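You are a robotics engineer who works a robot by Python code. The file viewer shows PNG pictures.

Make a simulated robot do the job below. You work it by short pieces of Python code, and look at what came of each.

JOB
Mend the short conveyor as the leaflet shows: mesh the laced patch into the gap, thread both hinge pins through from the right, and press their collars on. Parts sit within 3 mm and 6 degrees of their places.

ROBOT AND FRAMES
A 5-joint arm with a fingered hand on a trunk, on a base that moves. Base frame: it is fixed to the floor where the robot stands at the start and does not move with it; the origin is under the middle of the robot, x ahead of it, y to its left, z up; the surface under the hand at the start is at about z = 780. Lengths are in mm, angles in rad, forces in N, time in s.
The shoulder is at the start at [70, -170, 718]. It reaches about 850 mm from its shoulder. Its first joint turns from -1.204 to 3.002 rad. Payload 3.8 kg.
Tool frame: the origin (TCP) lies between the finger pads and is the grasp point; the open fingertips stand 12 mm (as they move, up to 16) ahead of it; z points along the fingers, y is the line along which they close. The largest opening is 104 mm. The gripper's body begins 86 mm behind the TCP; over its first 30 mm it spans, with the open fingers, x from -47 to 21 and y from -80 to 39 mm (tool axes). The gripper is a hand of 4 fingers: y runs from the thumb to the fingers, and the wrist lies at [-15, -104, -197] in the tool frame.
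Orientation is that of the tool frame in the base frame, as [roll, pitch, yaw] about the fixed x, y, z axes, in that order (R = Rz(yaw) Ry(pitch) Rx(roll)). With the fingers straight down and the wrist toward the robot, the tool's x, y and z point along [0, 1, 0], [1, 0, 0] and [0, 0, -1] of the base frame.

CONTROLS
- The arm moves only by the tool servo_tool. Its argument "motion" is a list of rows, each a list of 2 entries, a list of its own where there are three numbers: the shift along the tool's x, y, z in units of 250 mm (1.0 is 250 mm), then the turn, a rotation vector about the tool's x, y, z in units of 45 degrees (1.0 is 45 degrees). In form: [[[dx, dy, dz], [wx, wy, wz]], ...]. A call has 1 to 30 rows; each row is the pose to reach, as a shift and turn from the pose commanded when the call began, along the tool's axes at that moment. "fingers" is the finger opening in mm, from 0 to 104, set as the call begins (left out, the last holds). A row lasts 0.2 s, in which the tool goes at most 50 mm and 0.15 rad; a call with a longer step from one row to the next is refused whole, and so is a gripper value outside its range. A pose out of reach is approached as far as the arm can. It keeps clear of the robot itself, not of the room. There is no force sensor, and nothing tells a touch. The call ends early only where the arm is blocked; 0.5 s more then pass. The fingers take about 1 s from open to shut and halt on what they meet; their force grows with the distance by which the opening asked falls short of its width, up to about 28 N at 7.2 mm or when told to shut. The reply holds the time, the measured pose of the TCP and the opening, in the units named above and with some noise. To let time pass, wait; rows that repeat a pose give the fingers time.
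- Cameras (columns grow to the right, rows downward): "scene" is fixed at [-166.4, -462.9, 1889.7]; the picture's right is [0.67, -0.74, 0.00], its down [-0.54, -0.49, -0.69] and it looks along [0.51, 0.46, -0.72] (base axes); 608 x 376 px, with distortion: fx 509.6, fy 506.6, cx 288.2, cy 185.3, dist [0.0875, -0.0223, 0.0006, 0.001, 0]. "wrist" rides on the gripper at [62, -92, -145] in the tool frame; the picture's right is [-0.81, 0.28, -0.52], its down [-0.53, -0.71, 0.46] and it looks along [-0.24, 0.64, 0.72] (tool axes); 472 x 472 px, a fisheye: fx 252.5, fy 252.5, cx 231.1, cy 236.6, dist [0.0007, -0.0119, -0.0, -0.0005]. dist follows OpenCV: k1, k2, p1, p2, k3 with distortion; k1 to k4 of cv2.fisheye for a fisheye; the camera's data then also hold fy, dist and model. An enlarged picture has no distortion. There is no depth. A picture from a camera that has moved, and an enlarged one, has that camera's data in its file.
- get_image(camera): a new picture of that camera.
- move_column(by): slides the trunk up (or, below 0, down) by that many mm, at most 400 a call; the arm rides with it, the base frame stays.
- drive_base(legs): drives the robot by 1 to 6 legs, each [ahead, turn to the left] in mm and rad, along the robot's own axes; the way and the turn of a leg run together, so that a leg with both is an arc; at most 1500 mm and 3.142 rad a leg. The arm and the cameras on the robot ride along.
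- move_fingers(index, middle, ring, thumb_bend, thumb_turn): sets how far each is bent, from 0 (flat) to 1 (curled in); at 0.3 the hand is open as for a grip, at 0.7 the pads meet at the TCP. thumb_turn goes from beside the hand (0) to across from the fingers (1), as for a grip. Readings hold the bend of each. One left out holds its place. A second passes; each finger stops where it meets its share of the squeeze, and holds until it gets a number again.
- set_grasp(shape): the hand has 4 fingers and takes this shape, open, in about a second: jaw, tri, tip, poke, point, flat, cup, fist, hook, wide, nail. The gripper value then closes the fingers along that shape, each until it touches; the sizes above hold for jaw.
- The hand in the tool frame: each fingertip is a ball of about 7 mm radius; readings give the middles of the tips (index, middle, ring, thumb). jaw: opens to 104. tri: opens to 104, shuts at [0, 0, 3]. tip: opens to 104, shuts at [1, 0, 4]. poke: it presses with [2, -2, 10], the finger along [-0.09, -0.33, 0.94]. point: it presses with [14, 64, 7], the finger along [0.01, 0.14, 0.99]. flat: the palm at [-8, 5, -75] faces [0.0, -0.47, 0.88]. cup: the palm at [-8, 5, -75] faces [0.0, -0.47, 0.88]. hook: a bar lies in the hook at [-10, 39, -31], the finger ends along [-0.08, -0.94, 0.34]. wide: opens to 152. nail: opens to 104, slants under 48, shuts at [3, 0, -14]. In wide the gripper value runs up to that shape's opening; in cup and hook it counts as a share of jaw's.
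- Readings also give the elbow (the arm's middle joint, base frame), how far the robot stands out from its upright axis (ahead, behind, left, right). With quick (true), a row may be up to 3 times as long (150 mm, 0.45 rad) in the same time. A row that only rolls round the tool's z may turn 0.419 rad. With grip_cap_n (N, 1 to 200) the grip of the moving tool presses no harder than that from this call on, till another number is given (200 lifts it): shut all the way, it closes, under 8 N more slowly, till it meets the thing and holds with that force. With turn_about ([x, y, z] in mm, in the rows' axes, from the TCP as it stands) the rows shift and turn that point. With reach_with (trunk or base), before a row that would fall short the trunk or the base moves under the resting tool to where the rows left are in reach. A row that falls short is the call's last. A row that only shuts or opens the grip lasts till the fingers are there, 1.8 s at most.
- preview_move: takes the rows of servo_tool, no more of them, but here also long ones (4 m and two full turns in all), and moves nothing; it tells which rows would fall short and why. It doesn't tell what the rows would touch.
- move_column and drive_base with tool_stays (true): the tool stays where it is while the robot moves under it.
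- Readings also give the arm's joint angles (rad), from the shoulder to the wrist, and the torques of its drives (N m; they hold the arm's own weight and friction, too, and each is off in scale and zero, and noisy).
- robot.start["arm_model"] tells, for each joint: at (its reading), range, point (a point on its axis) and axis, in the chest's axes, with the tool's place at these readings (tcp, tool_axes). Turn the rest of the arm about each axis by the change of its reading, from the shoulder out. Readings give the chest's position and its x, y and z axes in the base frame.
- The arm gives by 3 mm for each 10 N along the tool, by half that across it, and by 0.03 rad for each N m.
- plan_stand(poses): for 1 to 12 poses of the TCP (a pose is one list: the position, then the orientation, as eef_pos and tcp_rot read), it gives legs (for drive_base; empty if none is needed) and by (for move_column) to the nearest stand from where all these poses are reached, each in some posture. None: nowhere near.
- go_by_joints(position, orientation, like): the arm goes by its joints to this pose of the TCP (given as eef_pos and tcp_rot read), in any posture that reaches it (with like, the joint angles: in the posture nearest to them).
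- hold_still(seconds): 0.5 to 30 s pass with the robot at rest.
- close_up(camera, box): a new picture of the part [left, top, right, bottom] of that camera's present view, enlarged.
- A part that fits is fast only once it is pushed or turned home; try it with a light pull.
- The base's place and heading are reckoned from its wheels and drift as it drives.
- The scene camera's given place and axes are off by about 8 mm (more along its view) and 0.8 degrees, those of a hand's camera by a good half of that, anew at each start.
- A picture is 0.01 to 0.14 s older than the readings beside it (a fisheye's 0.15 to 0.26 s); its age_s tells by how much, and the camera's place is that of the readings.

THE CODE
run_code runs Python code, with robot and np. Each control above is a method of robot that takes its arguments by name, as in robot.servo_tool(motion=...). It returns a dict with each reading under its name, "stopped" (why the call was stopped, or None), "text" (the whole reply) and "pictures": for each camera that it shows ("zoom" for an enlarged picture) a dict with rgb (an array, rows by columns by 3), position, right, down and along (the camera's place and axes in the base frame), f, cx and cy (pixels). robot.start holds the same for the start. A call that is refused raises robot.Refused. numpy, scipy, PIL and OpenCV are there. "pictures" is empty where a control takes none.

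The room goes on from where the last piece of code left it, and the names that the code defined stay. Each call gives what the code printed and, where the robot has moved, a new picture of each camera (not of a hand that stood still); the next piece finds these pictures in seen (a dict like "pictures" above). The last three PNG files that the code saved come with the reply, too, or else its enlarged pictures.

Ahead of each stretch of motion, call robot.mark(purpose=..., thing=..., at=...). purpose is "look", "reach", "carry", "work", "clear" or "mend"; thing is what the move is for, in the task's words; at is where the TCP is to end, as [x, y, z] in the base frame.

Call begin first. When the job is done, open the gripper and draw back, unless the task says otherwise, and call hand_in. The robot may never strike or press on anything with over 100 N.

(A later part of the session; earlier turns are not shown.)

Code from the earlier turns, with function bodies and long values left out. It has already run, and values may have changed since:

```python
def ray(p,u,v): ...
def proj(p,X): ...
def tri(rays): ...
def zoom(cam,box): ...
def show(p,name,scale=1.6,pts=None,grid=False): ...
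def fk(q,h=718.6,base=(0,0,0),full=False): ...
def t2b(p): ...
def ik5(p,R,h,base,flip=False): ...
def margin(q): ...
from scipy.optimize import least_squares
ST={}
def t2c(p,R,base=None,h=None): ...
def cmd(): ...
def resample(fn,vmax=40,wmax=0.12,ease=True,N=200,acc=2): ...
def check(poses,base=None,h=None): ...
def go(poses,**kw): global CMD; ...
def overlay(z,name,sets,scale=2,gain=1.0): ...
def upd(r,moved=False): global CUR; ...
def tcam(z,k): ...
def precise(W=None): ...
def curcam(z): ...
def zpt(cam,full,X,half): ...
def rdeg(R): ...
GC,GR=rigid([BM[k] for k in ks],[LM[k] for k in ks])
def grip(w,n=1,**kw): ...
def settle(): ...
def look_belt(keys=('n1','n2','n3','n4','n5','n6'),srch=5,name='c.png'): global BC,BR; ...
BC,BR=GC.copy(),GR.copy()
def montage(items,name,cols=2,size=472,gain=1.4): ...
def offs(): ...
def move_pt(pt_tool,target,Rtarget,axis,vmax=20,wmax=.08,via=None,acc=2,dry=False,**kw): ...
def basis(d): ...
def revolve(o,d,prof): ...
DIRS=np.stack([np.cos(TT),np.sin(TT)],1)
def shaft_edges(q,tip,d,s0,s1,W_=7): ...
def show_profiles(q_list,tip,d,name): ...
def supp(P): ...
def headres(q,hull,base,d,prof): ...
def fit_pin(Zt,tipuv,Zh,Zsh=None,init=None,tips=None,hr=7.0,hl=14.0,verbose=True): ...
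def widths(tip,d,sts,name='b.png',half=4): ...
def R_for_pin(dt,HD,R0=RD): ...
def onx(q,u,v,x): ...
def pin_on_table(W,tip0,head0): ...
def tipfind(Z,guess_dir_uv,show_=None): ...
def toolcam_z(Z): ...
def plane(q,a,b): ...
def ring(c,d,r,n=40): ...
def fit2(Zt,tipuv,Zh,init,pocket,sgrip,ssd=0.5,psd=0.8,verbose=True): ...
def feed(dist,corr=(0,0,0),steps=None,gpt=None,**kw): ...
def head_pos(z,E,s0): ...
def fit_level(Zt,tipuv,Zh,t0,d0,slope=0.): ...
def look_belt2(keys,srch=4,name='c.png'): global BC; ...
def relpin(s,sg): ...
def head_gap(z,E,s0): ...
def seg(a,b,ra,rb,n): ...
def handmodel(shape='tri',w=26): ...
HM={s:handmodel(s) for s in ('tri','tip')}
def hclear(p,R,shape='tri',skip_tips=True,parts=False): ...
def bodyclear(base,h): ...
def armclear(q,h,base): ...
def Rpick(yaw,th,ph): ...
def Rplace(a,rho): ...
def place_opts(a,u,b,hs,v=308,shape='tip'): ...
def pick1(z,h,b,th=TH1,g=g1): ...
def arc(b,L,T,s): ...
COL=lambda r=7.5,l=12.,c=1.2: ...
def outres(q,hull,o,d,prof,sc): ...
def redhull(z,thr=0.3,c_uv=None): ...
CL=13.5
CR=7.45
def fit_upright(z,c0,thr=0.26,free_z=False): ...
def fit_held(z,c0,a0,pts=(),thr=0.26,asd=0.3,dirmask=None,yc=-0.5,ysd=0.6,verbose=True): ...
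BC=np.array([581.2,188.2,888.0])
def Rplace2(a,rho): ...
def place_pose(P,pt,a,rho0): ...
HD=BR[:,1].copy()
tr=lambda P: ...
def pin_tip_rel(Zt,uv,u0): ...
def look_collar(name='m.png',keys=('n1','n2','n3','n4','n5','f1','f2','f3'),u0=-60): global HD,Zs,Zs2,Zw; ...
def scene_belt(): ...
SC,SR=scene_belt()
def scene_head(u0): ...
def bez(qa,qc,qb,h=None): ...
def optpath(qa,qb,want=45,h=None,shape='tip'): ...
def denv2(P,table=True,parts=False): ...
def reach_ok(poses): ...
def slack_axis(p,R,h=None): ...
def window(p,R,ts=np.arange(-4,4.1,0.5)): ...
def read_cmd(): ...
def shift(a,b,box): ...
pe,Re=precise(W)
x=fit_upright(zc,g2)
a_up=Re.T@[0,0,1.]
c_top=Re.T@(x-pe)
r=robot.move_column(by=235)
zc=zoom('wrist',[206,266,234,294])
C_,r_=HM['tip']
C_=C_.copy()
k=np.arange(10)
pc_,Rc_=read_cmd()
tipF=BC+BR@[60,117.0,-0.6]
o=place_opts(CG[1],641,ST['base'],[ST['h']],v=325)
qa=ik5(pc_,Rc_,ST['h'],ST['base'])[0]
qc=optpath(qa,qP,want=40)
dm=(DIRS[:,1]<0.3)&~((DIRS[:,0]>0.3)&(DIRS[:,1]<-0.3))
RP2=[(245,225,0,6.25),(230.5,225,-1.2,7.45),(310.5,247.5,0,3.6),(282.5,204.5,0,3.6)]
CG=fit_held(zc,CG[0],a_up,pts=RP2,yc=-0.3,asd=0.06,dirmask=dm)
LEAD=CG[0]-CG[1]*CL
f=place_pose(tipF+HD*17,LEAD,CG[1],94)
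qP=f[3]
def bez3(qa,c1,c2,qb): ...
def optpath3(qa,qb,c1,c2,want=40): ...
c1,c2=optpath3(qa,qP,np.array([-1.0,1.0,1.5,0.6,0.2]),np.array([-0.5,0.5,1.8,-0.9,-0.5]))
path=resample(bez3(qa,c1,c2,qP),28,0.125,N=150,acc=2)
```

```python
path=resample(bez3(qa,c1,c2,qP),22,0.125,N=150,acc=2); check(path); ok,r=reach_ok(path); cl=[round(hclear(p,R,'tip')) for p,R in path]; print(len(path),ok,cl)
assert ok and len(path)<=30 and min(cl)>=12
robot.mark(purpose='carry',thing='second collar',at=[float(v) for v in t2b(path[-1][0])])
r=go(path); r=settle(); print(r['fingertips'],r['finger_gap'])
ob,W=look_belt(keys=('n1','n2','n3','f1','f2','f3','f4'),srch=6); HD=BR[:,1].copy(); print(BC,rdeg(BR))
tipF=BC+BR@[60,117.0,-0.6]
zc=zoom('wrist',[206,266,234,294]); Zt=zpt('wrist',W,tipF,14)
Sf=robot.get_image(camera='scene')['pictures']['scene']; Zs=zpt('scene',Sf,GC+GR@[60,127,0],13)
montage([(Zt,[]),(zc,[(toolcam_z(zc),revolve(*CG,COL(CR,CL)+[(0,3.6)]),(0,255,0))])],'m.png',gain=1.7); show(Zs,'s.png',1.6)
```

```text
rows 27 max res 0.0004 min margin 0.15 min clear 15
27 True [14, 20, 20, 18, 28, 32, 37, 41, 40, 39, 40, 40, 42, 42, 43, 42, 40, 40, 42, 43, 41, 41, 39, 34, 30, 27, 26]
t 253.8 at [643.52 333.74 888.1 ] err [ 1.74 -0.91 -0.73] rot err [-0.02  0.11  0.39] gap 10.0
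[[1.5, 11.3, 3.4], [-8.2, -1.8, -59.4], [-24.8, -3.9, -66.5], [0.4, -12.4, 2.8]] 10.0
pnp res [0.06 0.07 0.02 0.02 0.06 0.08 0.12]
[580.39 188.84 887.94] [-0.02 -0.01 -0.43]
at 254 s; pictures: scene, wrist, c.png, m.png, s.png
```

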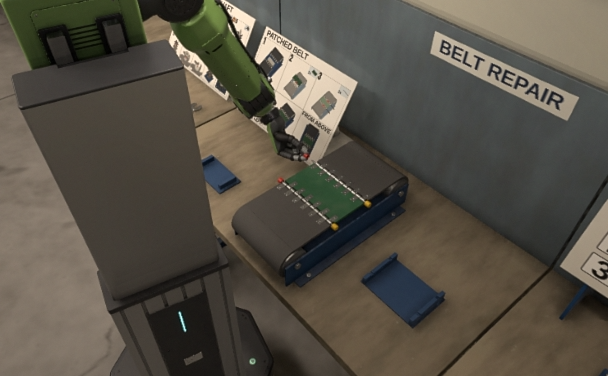

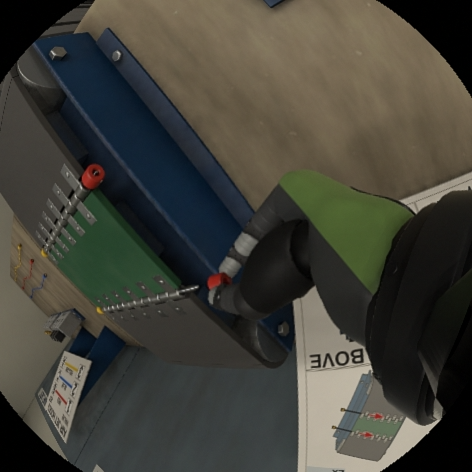

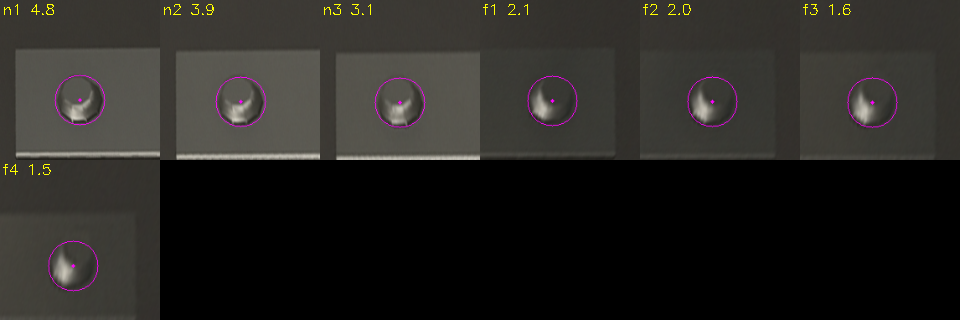

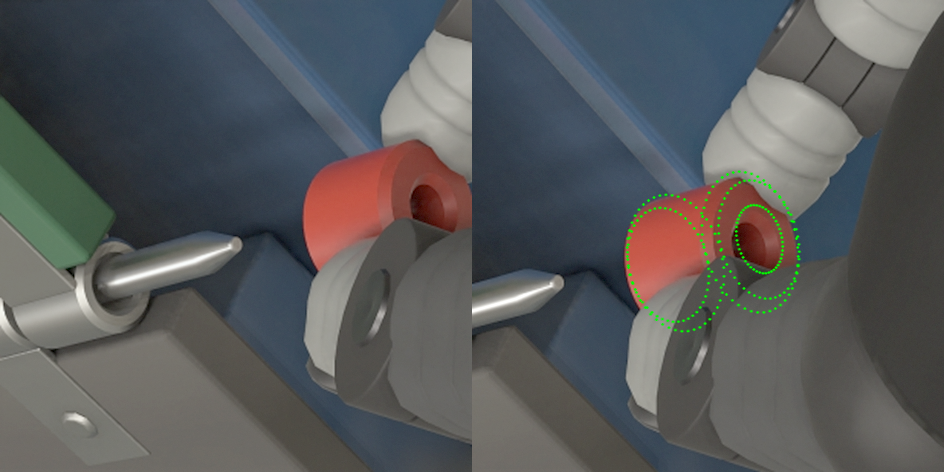

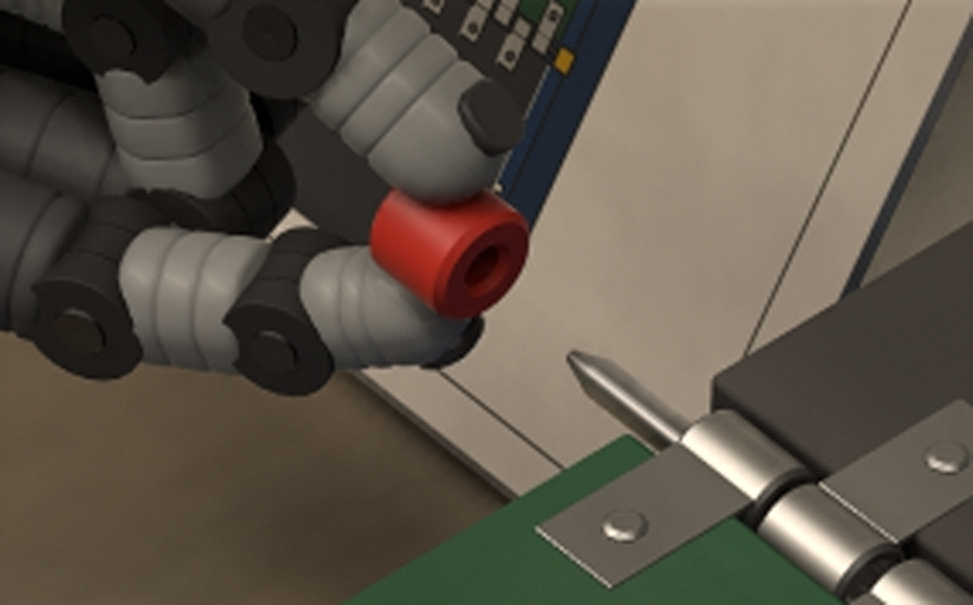

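```python
def inbelt(q,C,R):
    o=dict(q); o['position']=R.T@(q['position']-C)
    for k in ('right','down','along'): o[k]=R.T@q[k]
    return o
def fit_joint(zw,zs,lead0,ax0,wpts=(),spts=(),wm=None,sm=None):
    qw=inbelt(curcam(zw),BC,BR); qs=inbelt(tcam(zs,'s'),SC,SR); hw=redhull(zw,0.26); hs=redhull(zs,0.34); a,b=basis(ax0)
    wm=dm if wm is None else wm; sm=(np.abs(DIRS[:,1]+0.98)>0.12) if sm is None else sm
    scw=((lead0-qw['position'])@qw['along'])/qw['f']; scs=((lead0-qs['position'])@qs['along'])/qs['f']
    def un(x): d=ax0+a*x[3]*.05+b*x[4]*.05; d/=np.linalg.norm(d); return lead0+x[:3]+d*CL,d
    def f(x):
        c,d=un(x); o=[outres(qw,hw,c,d,COL(CR,CL),scw)[wm]/0.2,outres(qs,hs,c,d,COL(CR+x[5],CL),scs)[sm]/0.35,[x[5]/0.2]]
        for q,pts,sc in ((qw,wpts,scw),(qs,spts,scs)):
            for u,v,s_,r_ in pts:
                if r_==0: o.append((proj(q,c+d*s_)[0]-[u,v])*sc/0.12)
                else: P=proj(q,ring(c+d*s_,d,r_,720)); o.append([np.min(np.linalg.norm(P-[u,v],axis=1))*sc/0.1])
        return np.concatenate(o)
    s=least_squares(f,np.zeros(6),loss='soft_l1'); c,d=un(s.x); print('lead',c-d*CL,'axis deg (u,z)',np.degrees(d[[0,2]]),'cost',round(s.cost,1))
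    pr=revolve(c,d,COL(CR,CL)+[(0,3.6),(-CL,3.6)])
    overlay(zw,'a.png',[(qw,pr,(0,255,0))],scale=1.6,gain=1.7); overlay(zs,'b.png',[(qs,pr,(0,255,0))],scale=1.5)
    return c-d*CL,d
pe,Re=precise(); l0=BR.T@(pe+Re@LEAD-BC); a0=BR.T@Re@CG[1]; print(l0,np.degrees(a0[[0,2]]))
ld,ax_=fit_joint(zc,Zs,l0,a0,spts=[(487/1.6,264/1.6,-CL,0)])
T_,e=tri([ray(inbelt(curcam(Zt),BC,BR),236,243),ray(inbelt(tcam(Zs,'s'),SC,SR),571/1.6,356/1.6)]); print('tip',T_,e)
```

```text
[ 61.75 132.73   0.01] [-0.35 -0.06]
lead [ 61.7  132.52   1.51] axis deg (u,z) [ 1.56 -4.89] cost 12.5
tip [ 60.2  116.11  -0.07] [0.1609197108024479, 0.1609197108025001]
at 254 s; pictures: a.png, b.png
```

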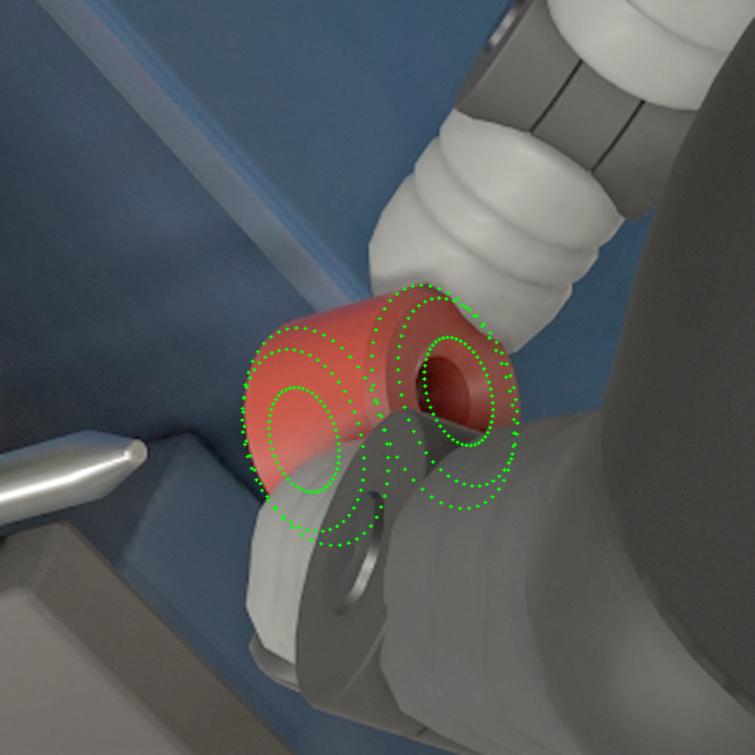

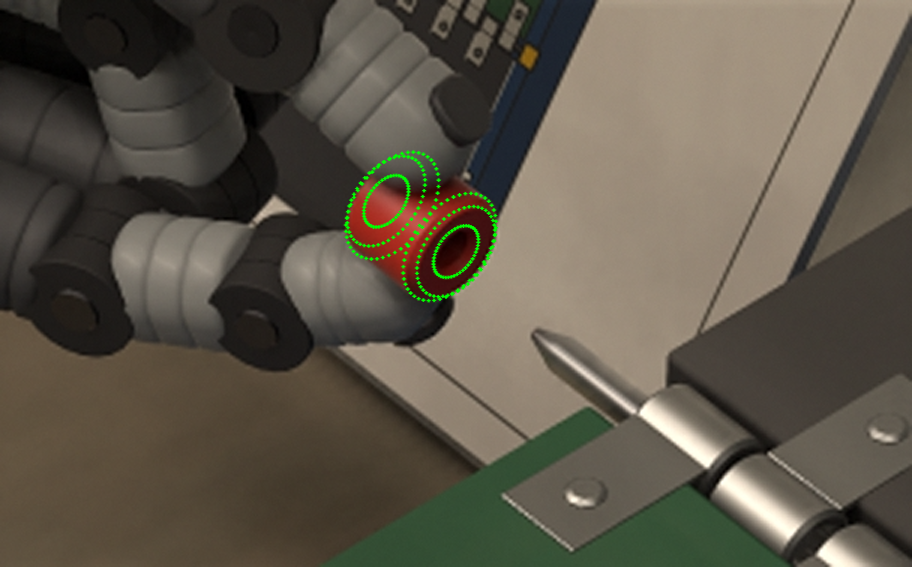

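```python
pe,Re=precise(); LEAD=Re.T@(BC+BR@ld-pe); ax_t=Re.T@BR@(0.85*ax_+0.15*a0); ax_t/=np.linalg.norm(ax_t); CG=(LEAD+ax_t*CL,ax_t)
Rt=R_for_pin(ax_t,HD,Re); tgt=BC+BR@[60.2,118.2,-0.2]
robot.mark(purpose='work',thing='second collar',at=[float(v) for v in t2b(ST['p']-HD*31)])
path=move_pt(LEAD,tgt,Rt,HD,vmax=5,wmax=.03,acc=1,dry=True); print([round(hclear(p,R,'tip')) for p,R in path])
r=go(path); r=settle(); print(r['fingertips'],r['finger_gap'])
KF=('n1','n2','n3','f1','f2','f3')
look_collar(keys=KF,u0=60)
pe,Re=precise(); l0=BR.T@(pe+Re@LEAD-BC); a0=BR.T@Re@CG[1]; print(l0,np.degrees(a0[[0,2]]))
```

```text
rows 6 max res 0.0000 min margin 0.34 min clear 93
end tilt [-77.    55.09  86.39]
[26, 23, 21, 18, 15, 14]
t 255.9 at [641.28 319.84 888.1 ] err [ 1.37 -0.51 -0.  ] rot err [-0.29 -0.06 -0.07] gap 10.0
[[1.5, 11.3, 3.4], [-8.2, -1.8, -59.4], [-24.8, -3.9, -66.5], [0.4, -12.4, 2.8]] 10.0
pnp res [0.06 0.04 0.07 0.07 0.05 0.05]
[ 59.39 119.32   0.3 ] [ 0.24 -0.08]
at 256 s; pictures: scene, wrist, c.png, m.png
```

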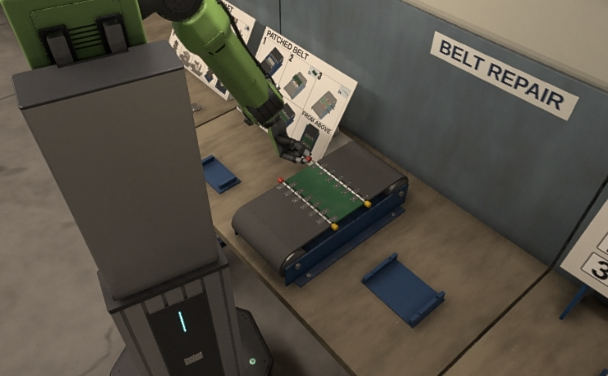

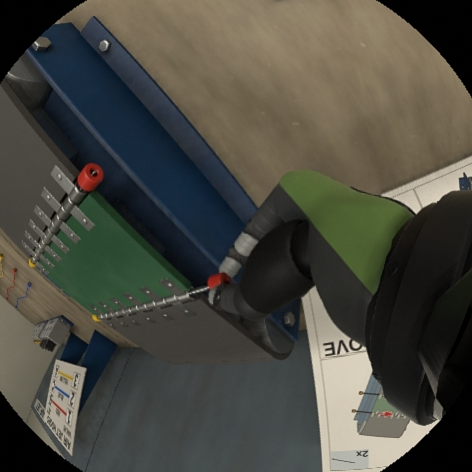

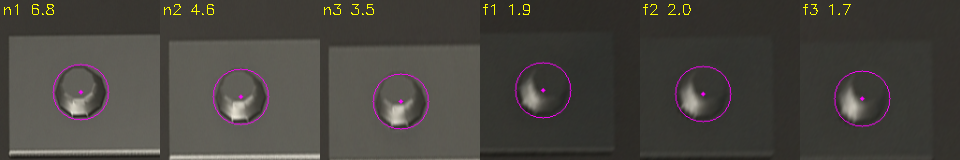

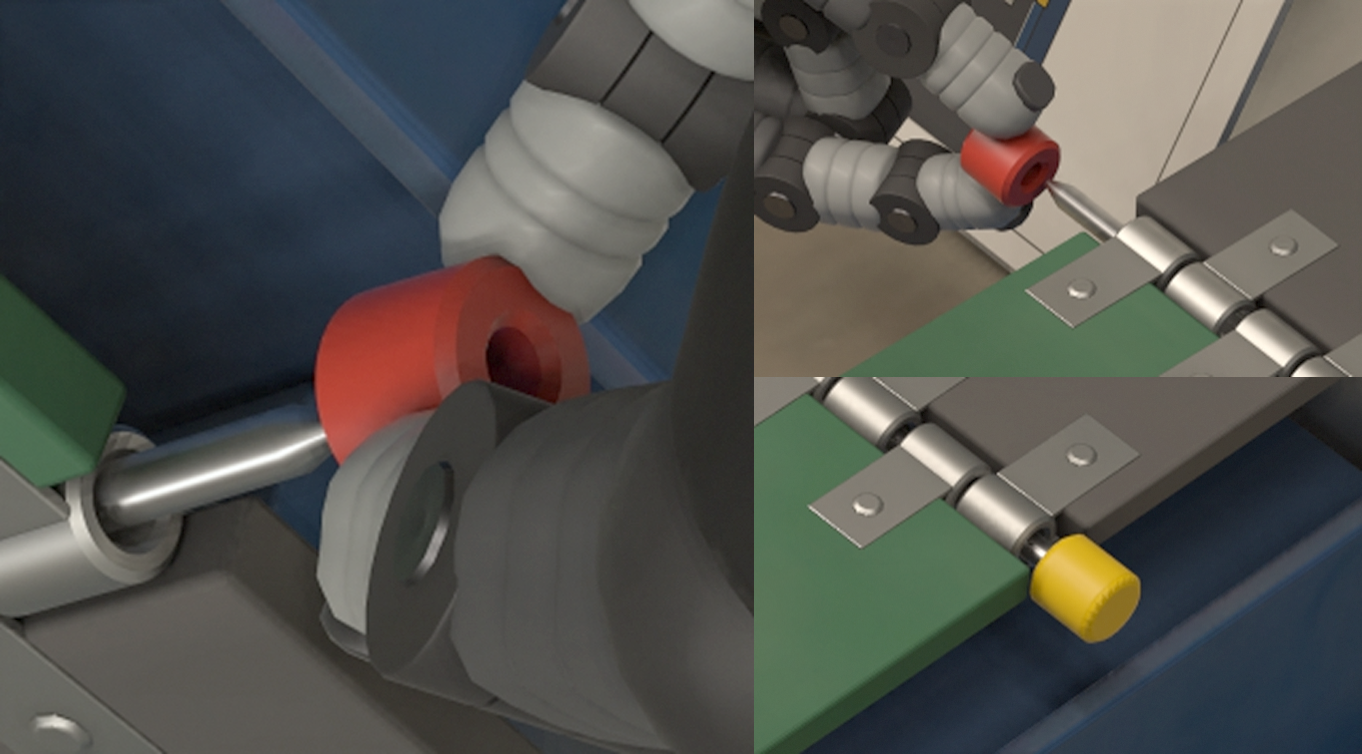

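```python
r=feed(0,(0.7,0,-0.4),[-2.5,-5,-8,-11],gpt=LEAD); r=settle(); print(r['fingertips'],r['finger_gap'])
look_collar(keys=KF,u0=60); hf=scene_head(60)
pe,Re=precise(); l0=BR.T@(pe+Re@LEAD-BC); a0=BR.T@Re@CG[1]; print(l0,np.degrees(a0[[0,2]]))
```

```text
rows 4 max res 0.0000 min margin 0.36 min clear 83
t 257.4 at [640.23 310.83 888.1 ] err [-0.28  1.47  0.41] rot err [-0.01  0.04  0.04] gap 10.0
[[1.5, 11.3, 3.4], [-8.2, -1.8, -59.4], [-24.8, -3.9, -66.5], [0.4, -12.4, 2.8]] 10.0
pnp res [0.03 0.03 0.02 0.06 0.04 0.03]
head front (s,u,z) [-100.21    0.33   -0.48] 48
[ 59.33 110.18   0.34] [0.2  0.04]
at 258 s; pictures: scene, wrist, c.png, m.png
```

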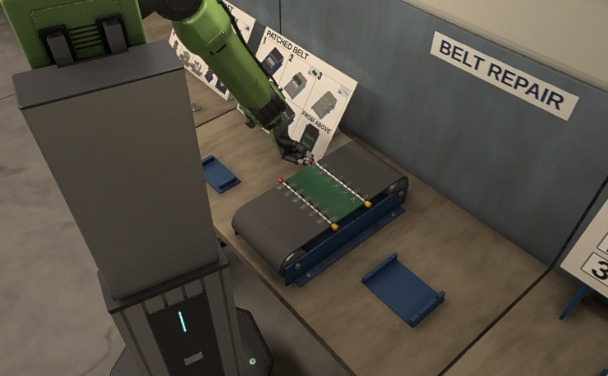

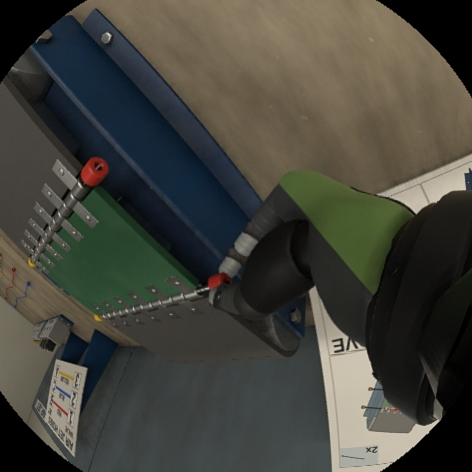

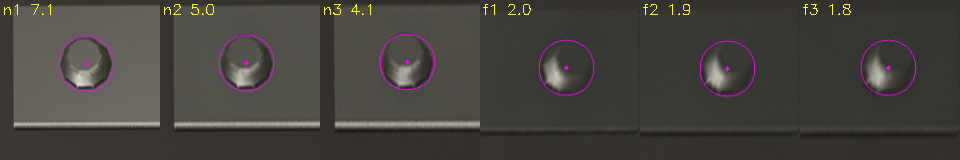

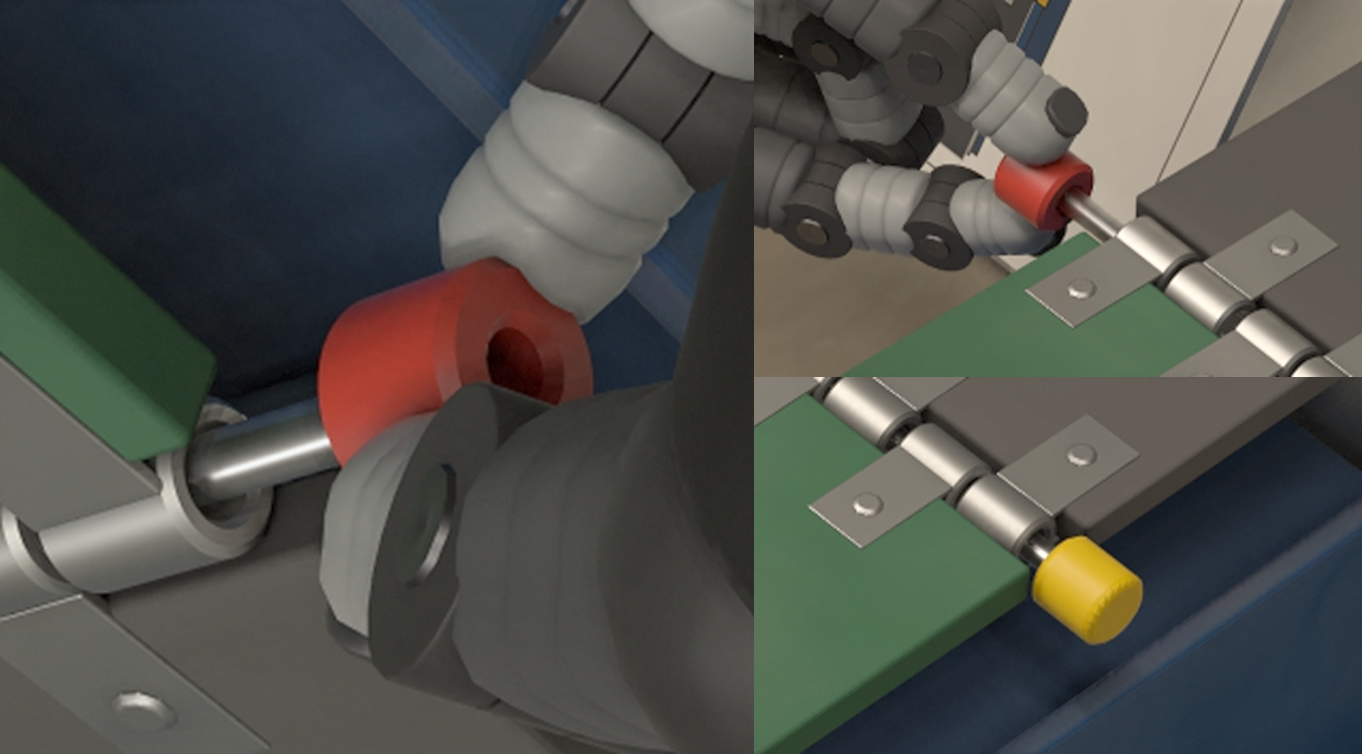

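```python
r=feed(0,(0.5,0,-0.3),[-2.5,-5,-7.5,-9.6],gpt=LEAD); r=settle(); print(r['fingertips'],r['finger_gap'])
look_collar(keys=KF,u0=60); hf=scene_head(60)
pe,Re=precise(); l0=BR.T@(pe+Re@LEAD-BC); a0=BR.T@Re@CG[1]; print(l0,np.degrees(a0[[0,2]]))
```

```text
rows 4 max res 0.0000 min margin 0.37 min clear 74
t 259.2 at [639.95 299.8  887.  ] err [-0.99 -0.02 -0.38] rot err [-0.23  0.21  0.08] gap 9.9
[[1.1, 10.8, 3.3], [-8.2, -1.8, -59.4], [-24.8, -3.9, -66.5], [0.4, -12.4, 2.8]] 9.9
pnp res [0.08 0.04 0.1  0.07 0.02 0.06]
head front (s,u,z) [-106.99   -0.09   -0.53] 48
[60.25 99.75 -0.19] [ 0.01 -0.05]
at 260 s; pictures: scene, wrist, c.png, m.png
```

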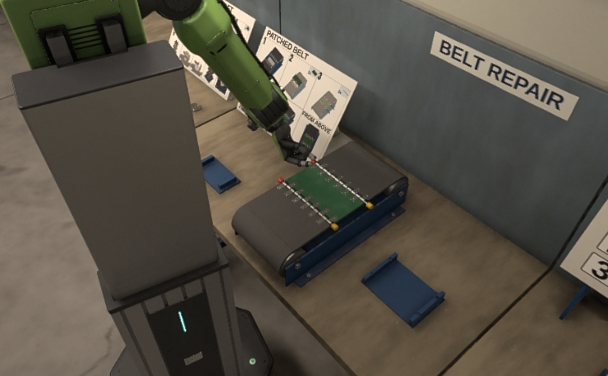

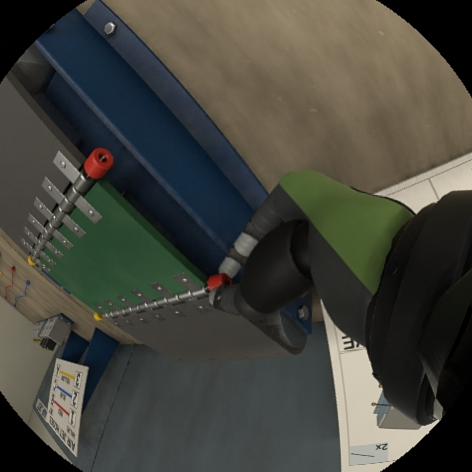

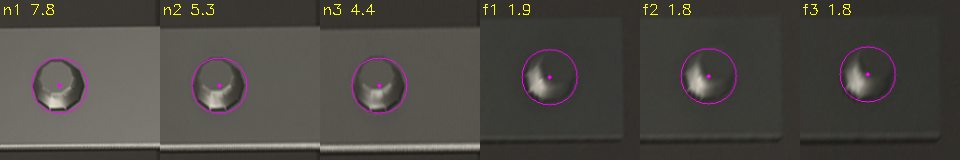

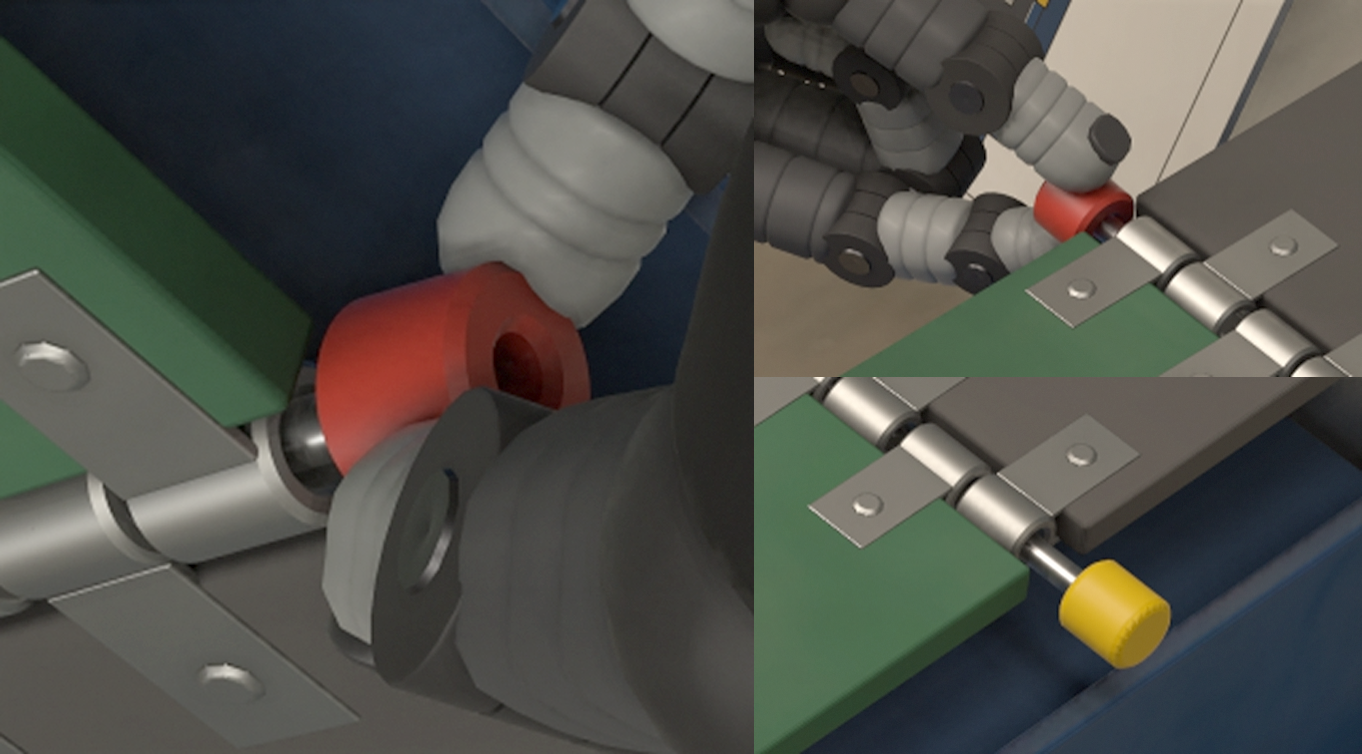

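```python
zc_arr=zc
zk=zoom('wrist',[208,268,232,292]); qk=inbelt(curcam(zk),BC,BR)
ld=np.array([60.25,100.0,-0.2]); pr=lambda l,d:revolve(l+d*CL,d,COL(CR,CL)+[(0,3.6),(-1,2.6)])
overlay(zk,'a.png',[],scale=2,gain=1.9)
overlay(zk,'b.png',[(qk,pr(ld,np.array([0,1.,0])),(0,255,0))],scale=2,gain=1.9)
Sf=robot.get_image(camera='scene')['pictures']['scene']; Zs=zpt('scene',Sf,GC+GR@[60,106,0],6); overlay(Zs,'s.png',[(inbelt(tcam(Zs,'s'),SC,SR),pr(ld,np.array([0,1.,0])),(0,255,0))],scale=1.5,gain=1.5)
```

```text
at 260 s; pictures: a.png, b.png, s.png
```

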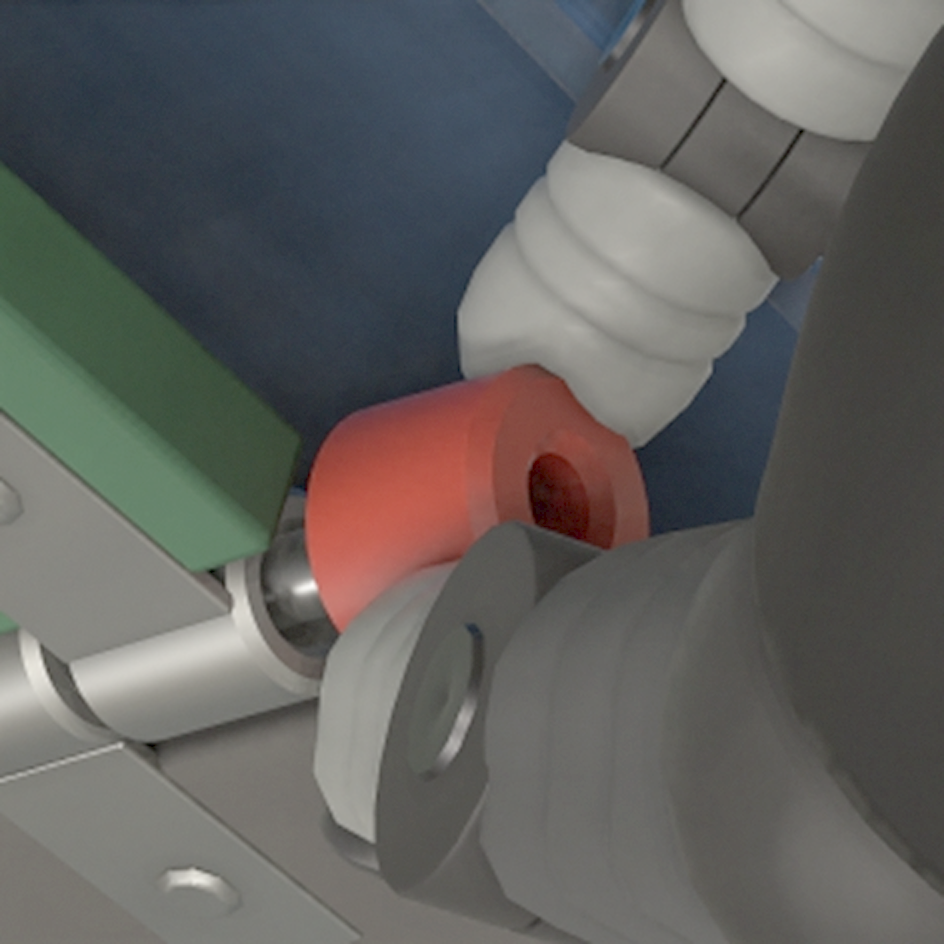

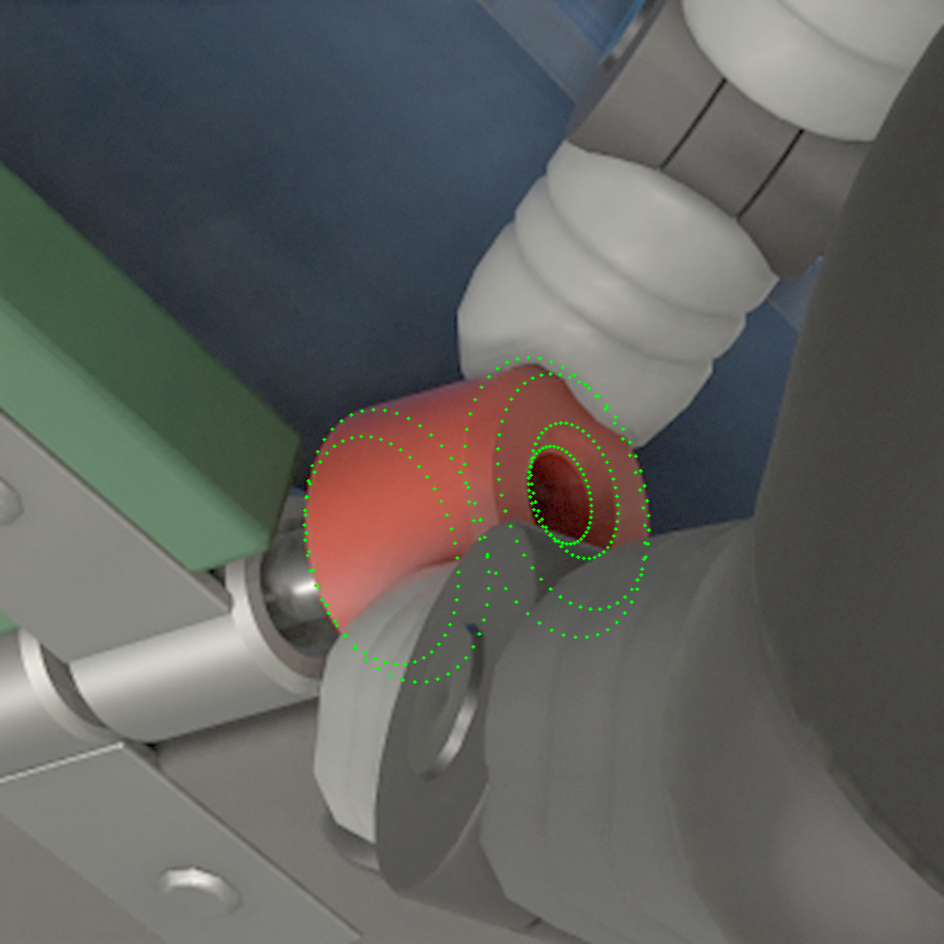

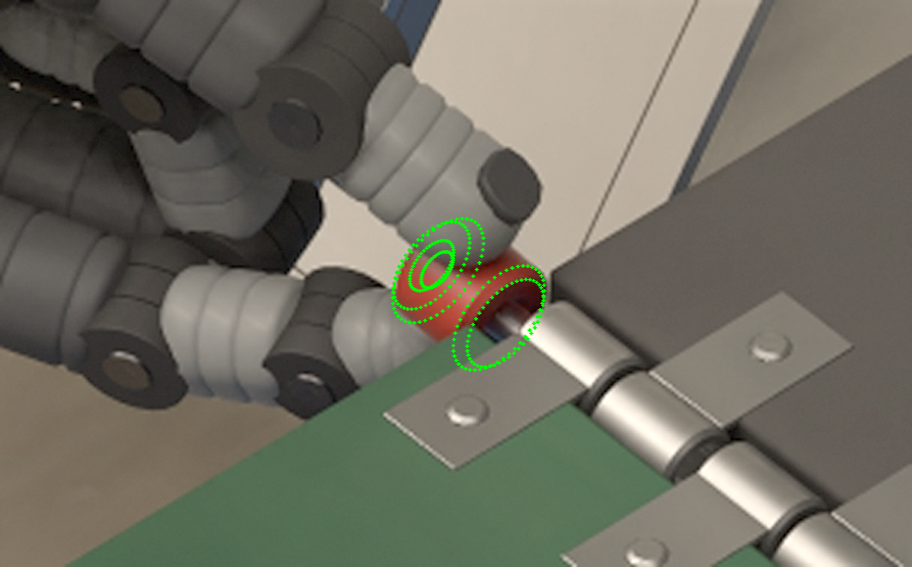

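```python
robot.mark(purpose='mend',thing='second collar',at=[float(v) for v in t2b(ST['p']+HD*11)])
r=feed(0,(0,0,0),[1.5,3.2,5],gpt=LEAD); r=settle(); print(r['fingertips'],r['finger_gap'])
look_collar(keys=KF,u0=60); hf=scene_head(60)
pe,Re=precise(); l0=BR.T@(pe+Re@LEAD-BC); a0=BR.T@Re@CG[1]; print(l0,np.degrees(a0[[0,2]]),'on by',hf[0]+216.7-l0[1])
```

```text
rows 3 max res 0.0000 min margin 0.37 min clear 75
t 260.5 at [641.69 305.07 888.8 ] err [0.68 0.34 1.41] rot err [ 0.03 -0.17  0.16] gap 9.6
[[1.1, 10.8, 3.3], [-8.2, -1.8, -59.4], [-24.8, -3.9, -66.5], [0.4, -12.4, 2.8]] 9.6
pnp res [0.03 0.07 0.12 0.06 0.06 0.09]
head front (s,u,z) [-103.69   -0.06   -0.53] 48
[ 60.13 103.91  -0.1 ] [0.1  0.13] on by 9.101405735612175
at 261 s; pictures: scene, wrist, c.png, m.png
```

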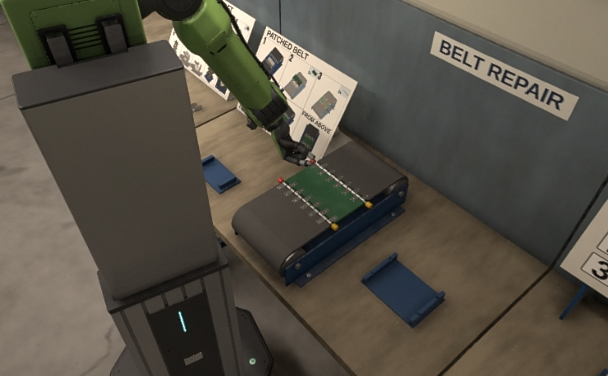

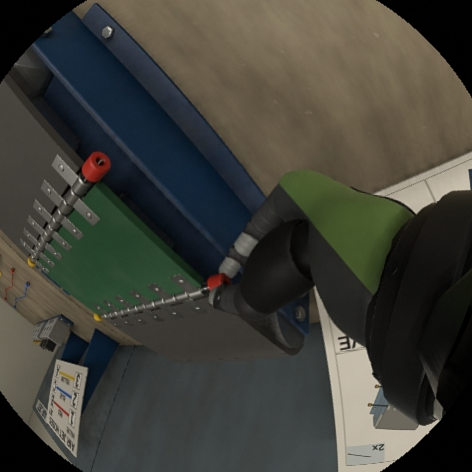

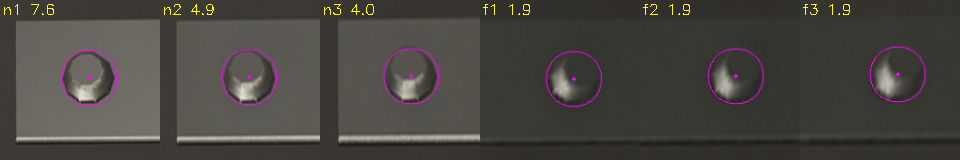

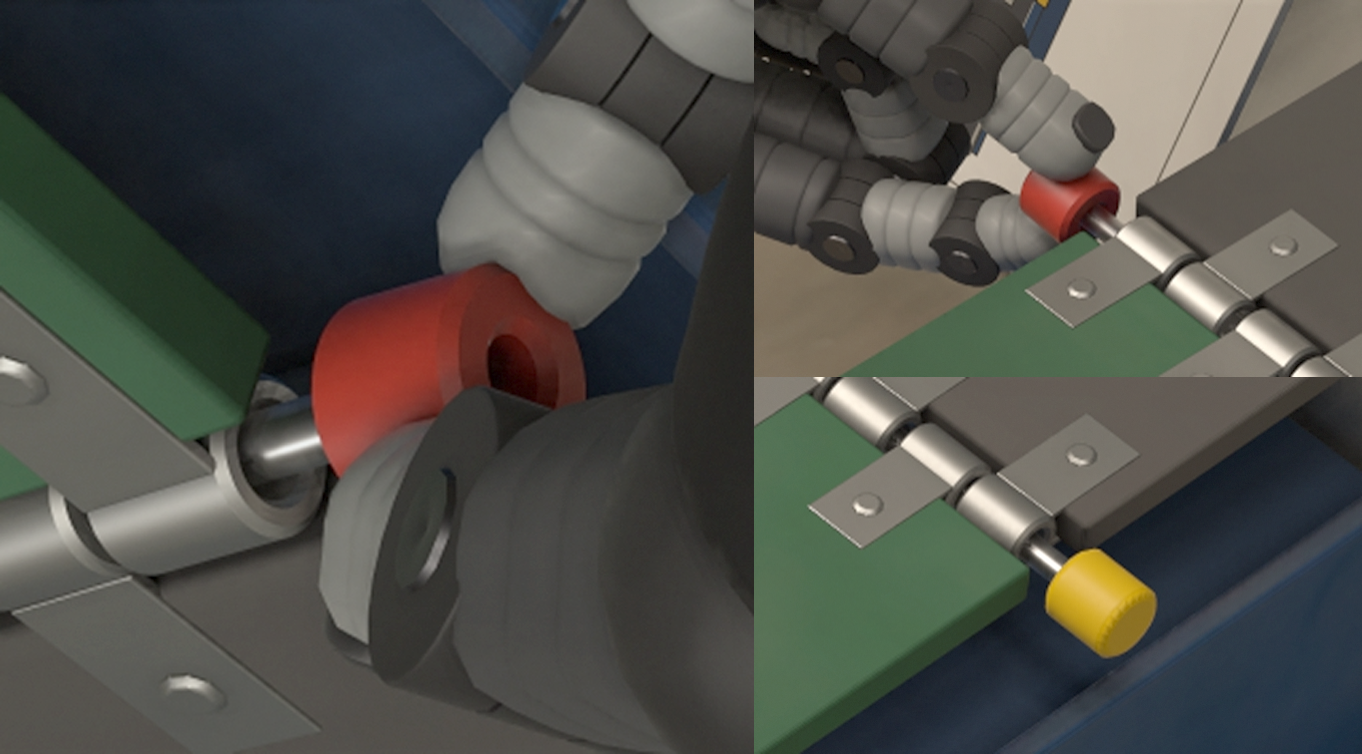

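```python
import inspect
print(KF)
look_collar(keys=KF,u0=60)
hf=scene_head(60)
pe,Re=precise()
l0=BR.T@(pe+Re@LEAD-BC); print('lead',l0,'on by',hf[0]+216.7-l0[1]); print('axis',BR.T@Re@CG[1]); print(pe,Re)
print(CUR['finger_gap'],CUR['fingertips'],CUR['bend'])
```

```text
('n1', 'n2', 'n3', 'f1', 'f2', 'f3')
pnp res [0.09 0.05 0.11 0.03 0.02 0.07]
head front (s,u,z) [-103.69   -0.06   -0.53] 48
lead [ 60.12 103.87  -0.11] on by 9.144351576197693
axis [0. 1. 0.]
[640.7  305.28 887.89] [[-0.95 -0.    0.32]
 [-0.32  0.11 -0.94]
 [-0.03 -0.99 -0.11]]
9.6 [[1.1, 10.8, 3.3], [-8.2, -1.8, -59.4], [-24.8, -3.9, -66.5], [0.4, -12.4, 2.8]] [0.66, 1.0, 1.0, 0.67, 1.0]
at 261 s; pictures: c.png, m.png
```

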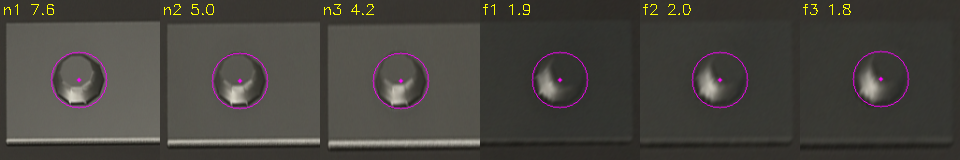

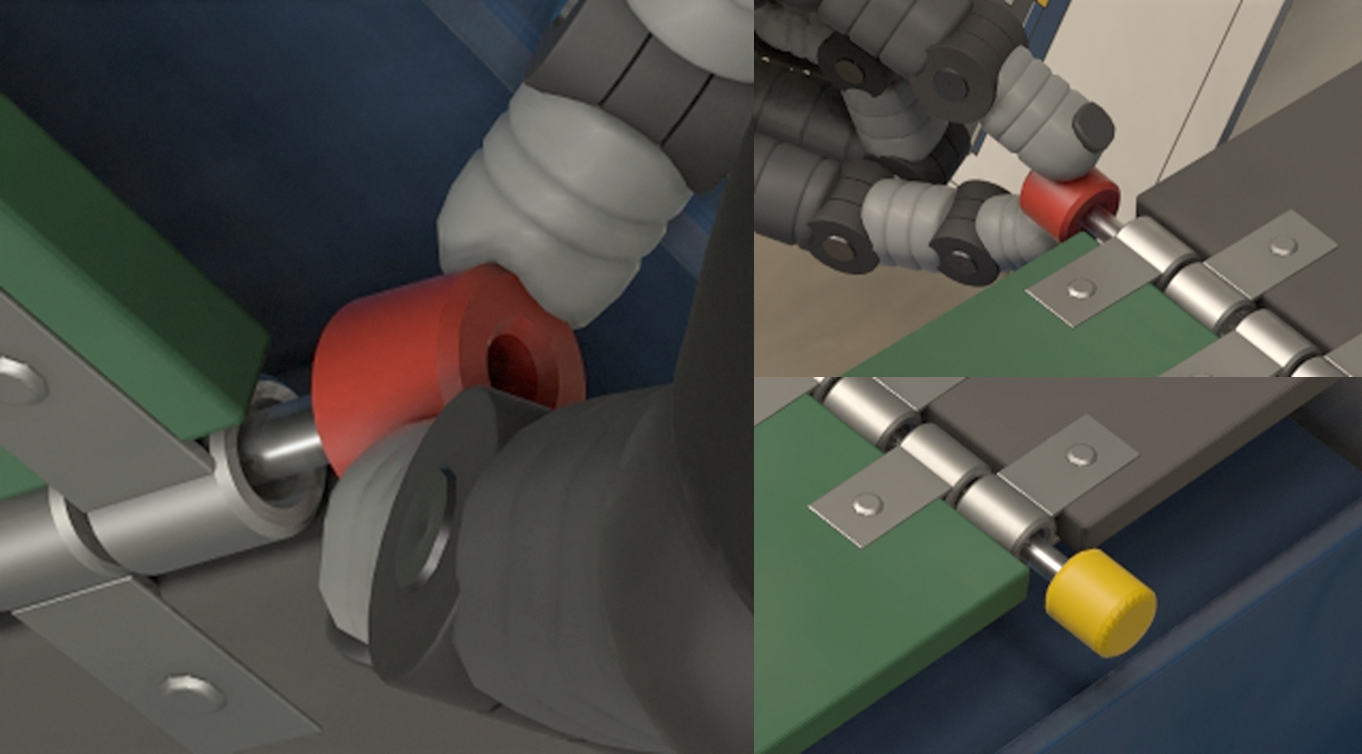

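```python
def state(show=True):
    global hf,l0,pe,Re
    look_collar(keys=KF,u0=60); hf=scene_head(60); pe,Re=precise()
    l0=BR.T@(pe+Re@LEAD-BC); print('lead',l0,'on by %.1f'%(hf[0]+216.7-l0[1]),'axis',np.round(BR.T@Re@CG[1],3))
CMD=list(t2c(*read_cmd()))
p0,R0=cmd(); print(p0, p0-pe)
robot.mark(purpose='mend',thing='far hinge pin and its collar',at=t2b(p0+HD*4.5).tolist())
feed(0,(0,0,0),[1.5,3,4.5],gpt=LEAD); settle(); state()
```

```text
[640.96 304.27 887.84] [ 0.26 -1.02 -0.05]
rows 3 max res 0.0000 min margin 0.37 min clear 80
t 262.1 at [641.75 309.21 887.1 ] err [ 0.74  0.44 -0.74] rot err [-0.1   0.05  0.04] gap 9.6
pnp res [0.06 0.05 0.1  0.07 0.04 0.04]
head front (s,u,z) [-99.34   0.74  -0.42] 48
lead [ 60.54 108.66  -0.51] on by 8.7 axis [0.01 1.   0.  ]
at 263 s; pictures: scene, wrist, c.png, m.png
```

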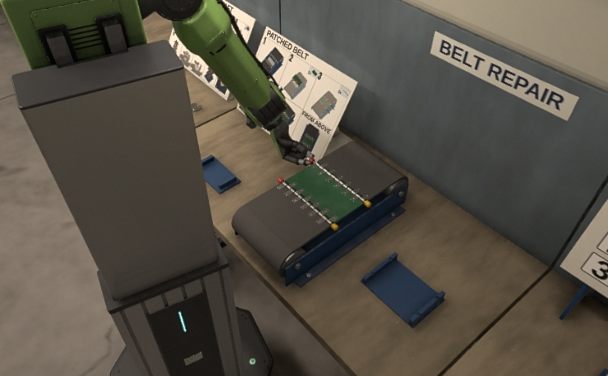

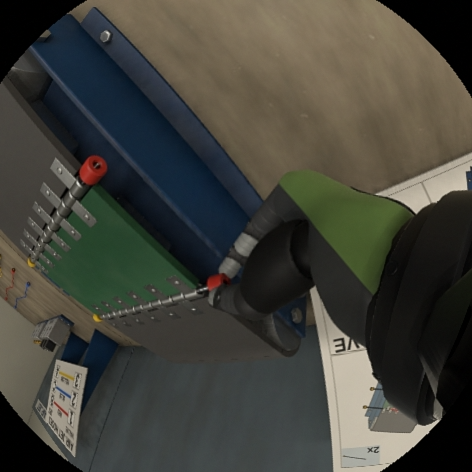

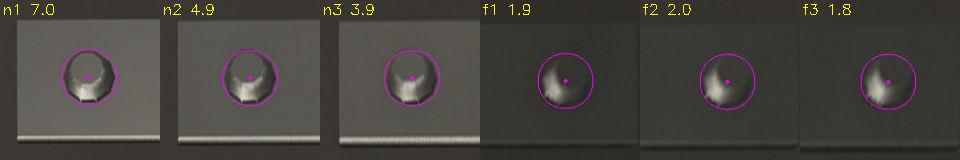

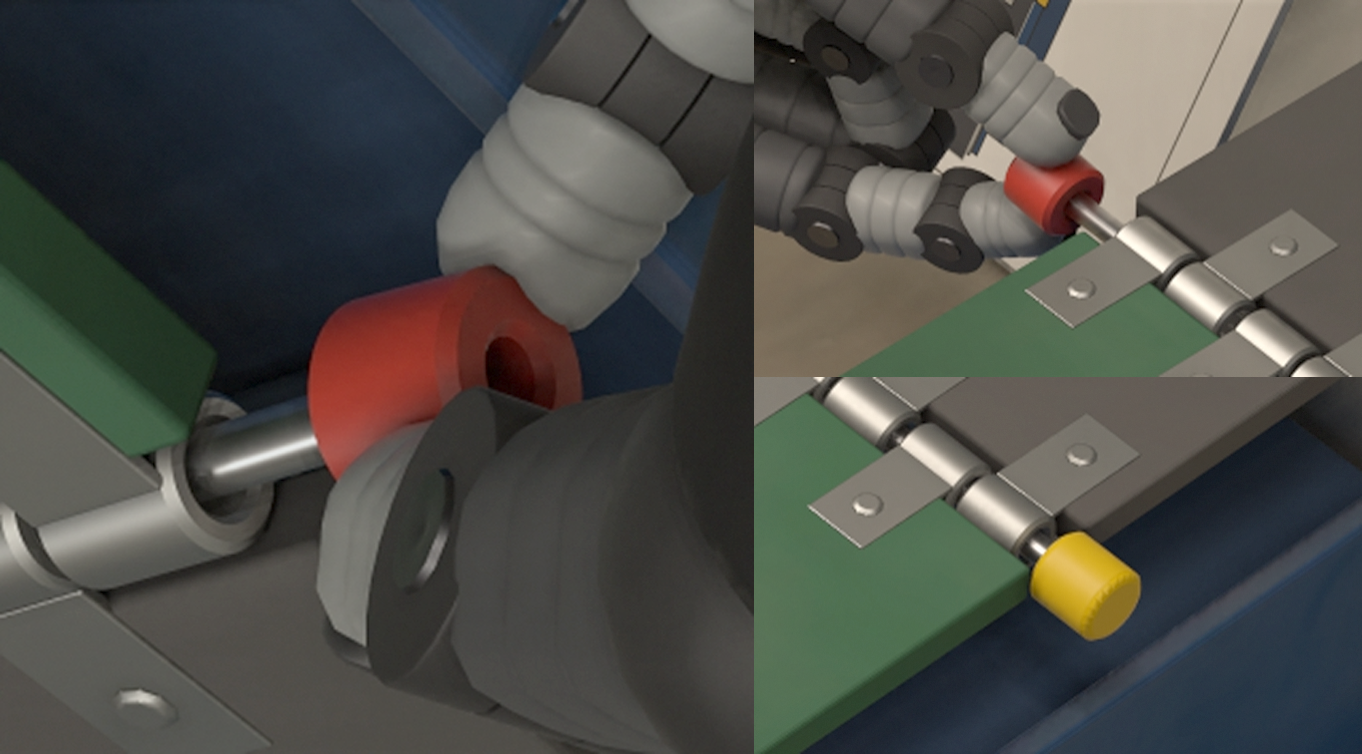

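```python
Zw_prev=Zw; 
grip(18,grip_cap_n=2); settle(); state()
```

```text
t 263.9 gap 18.2 tip [[0.5, 15.4, 4.2], [-8.1, -4.4, -53.8], [-24.8, -7.5, -58.2], [0.1, -17.0, 3.4]] [0.62, 0.97, 0.97, 0.64, 1.0] None
pnp res [0.03 0.01 0.02 0.06 0.03 0.04]
head front (s,u,z) [-99.91   0.08  -0.52] 47
lead [ 60.69 108.91  -0.68] on by 7.9 axis [0. 1. 0.]
at 264 s; pictures: scene, wrist, c.png, m.png
```

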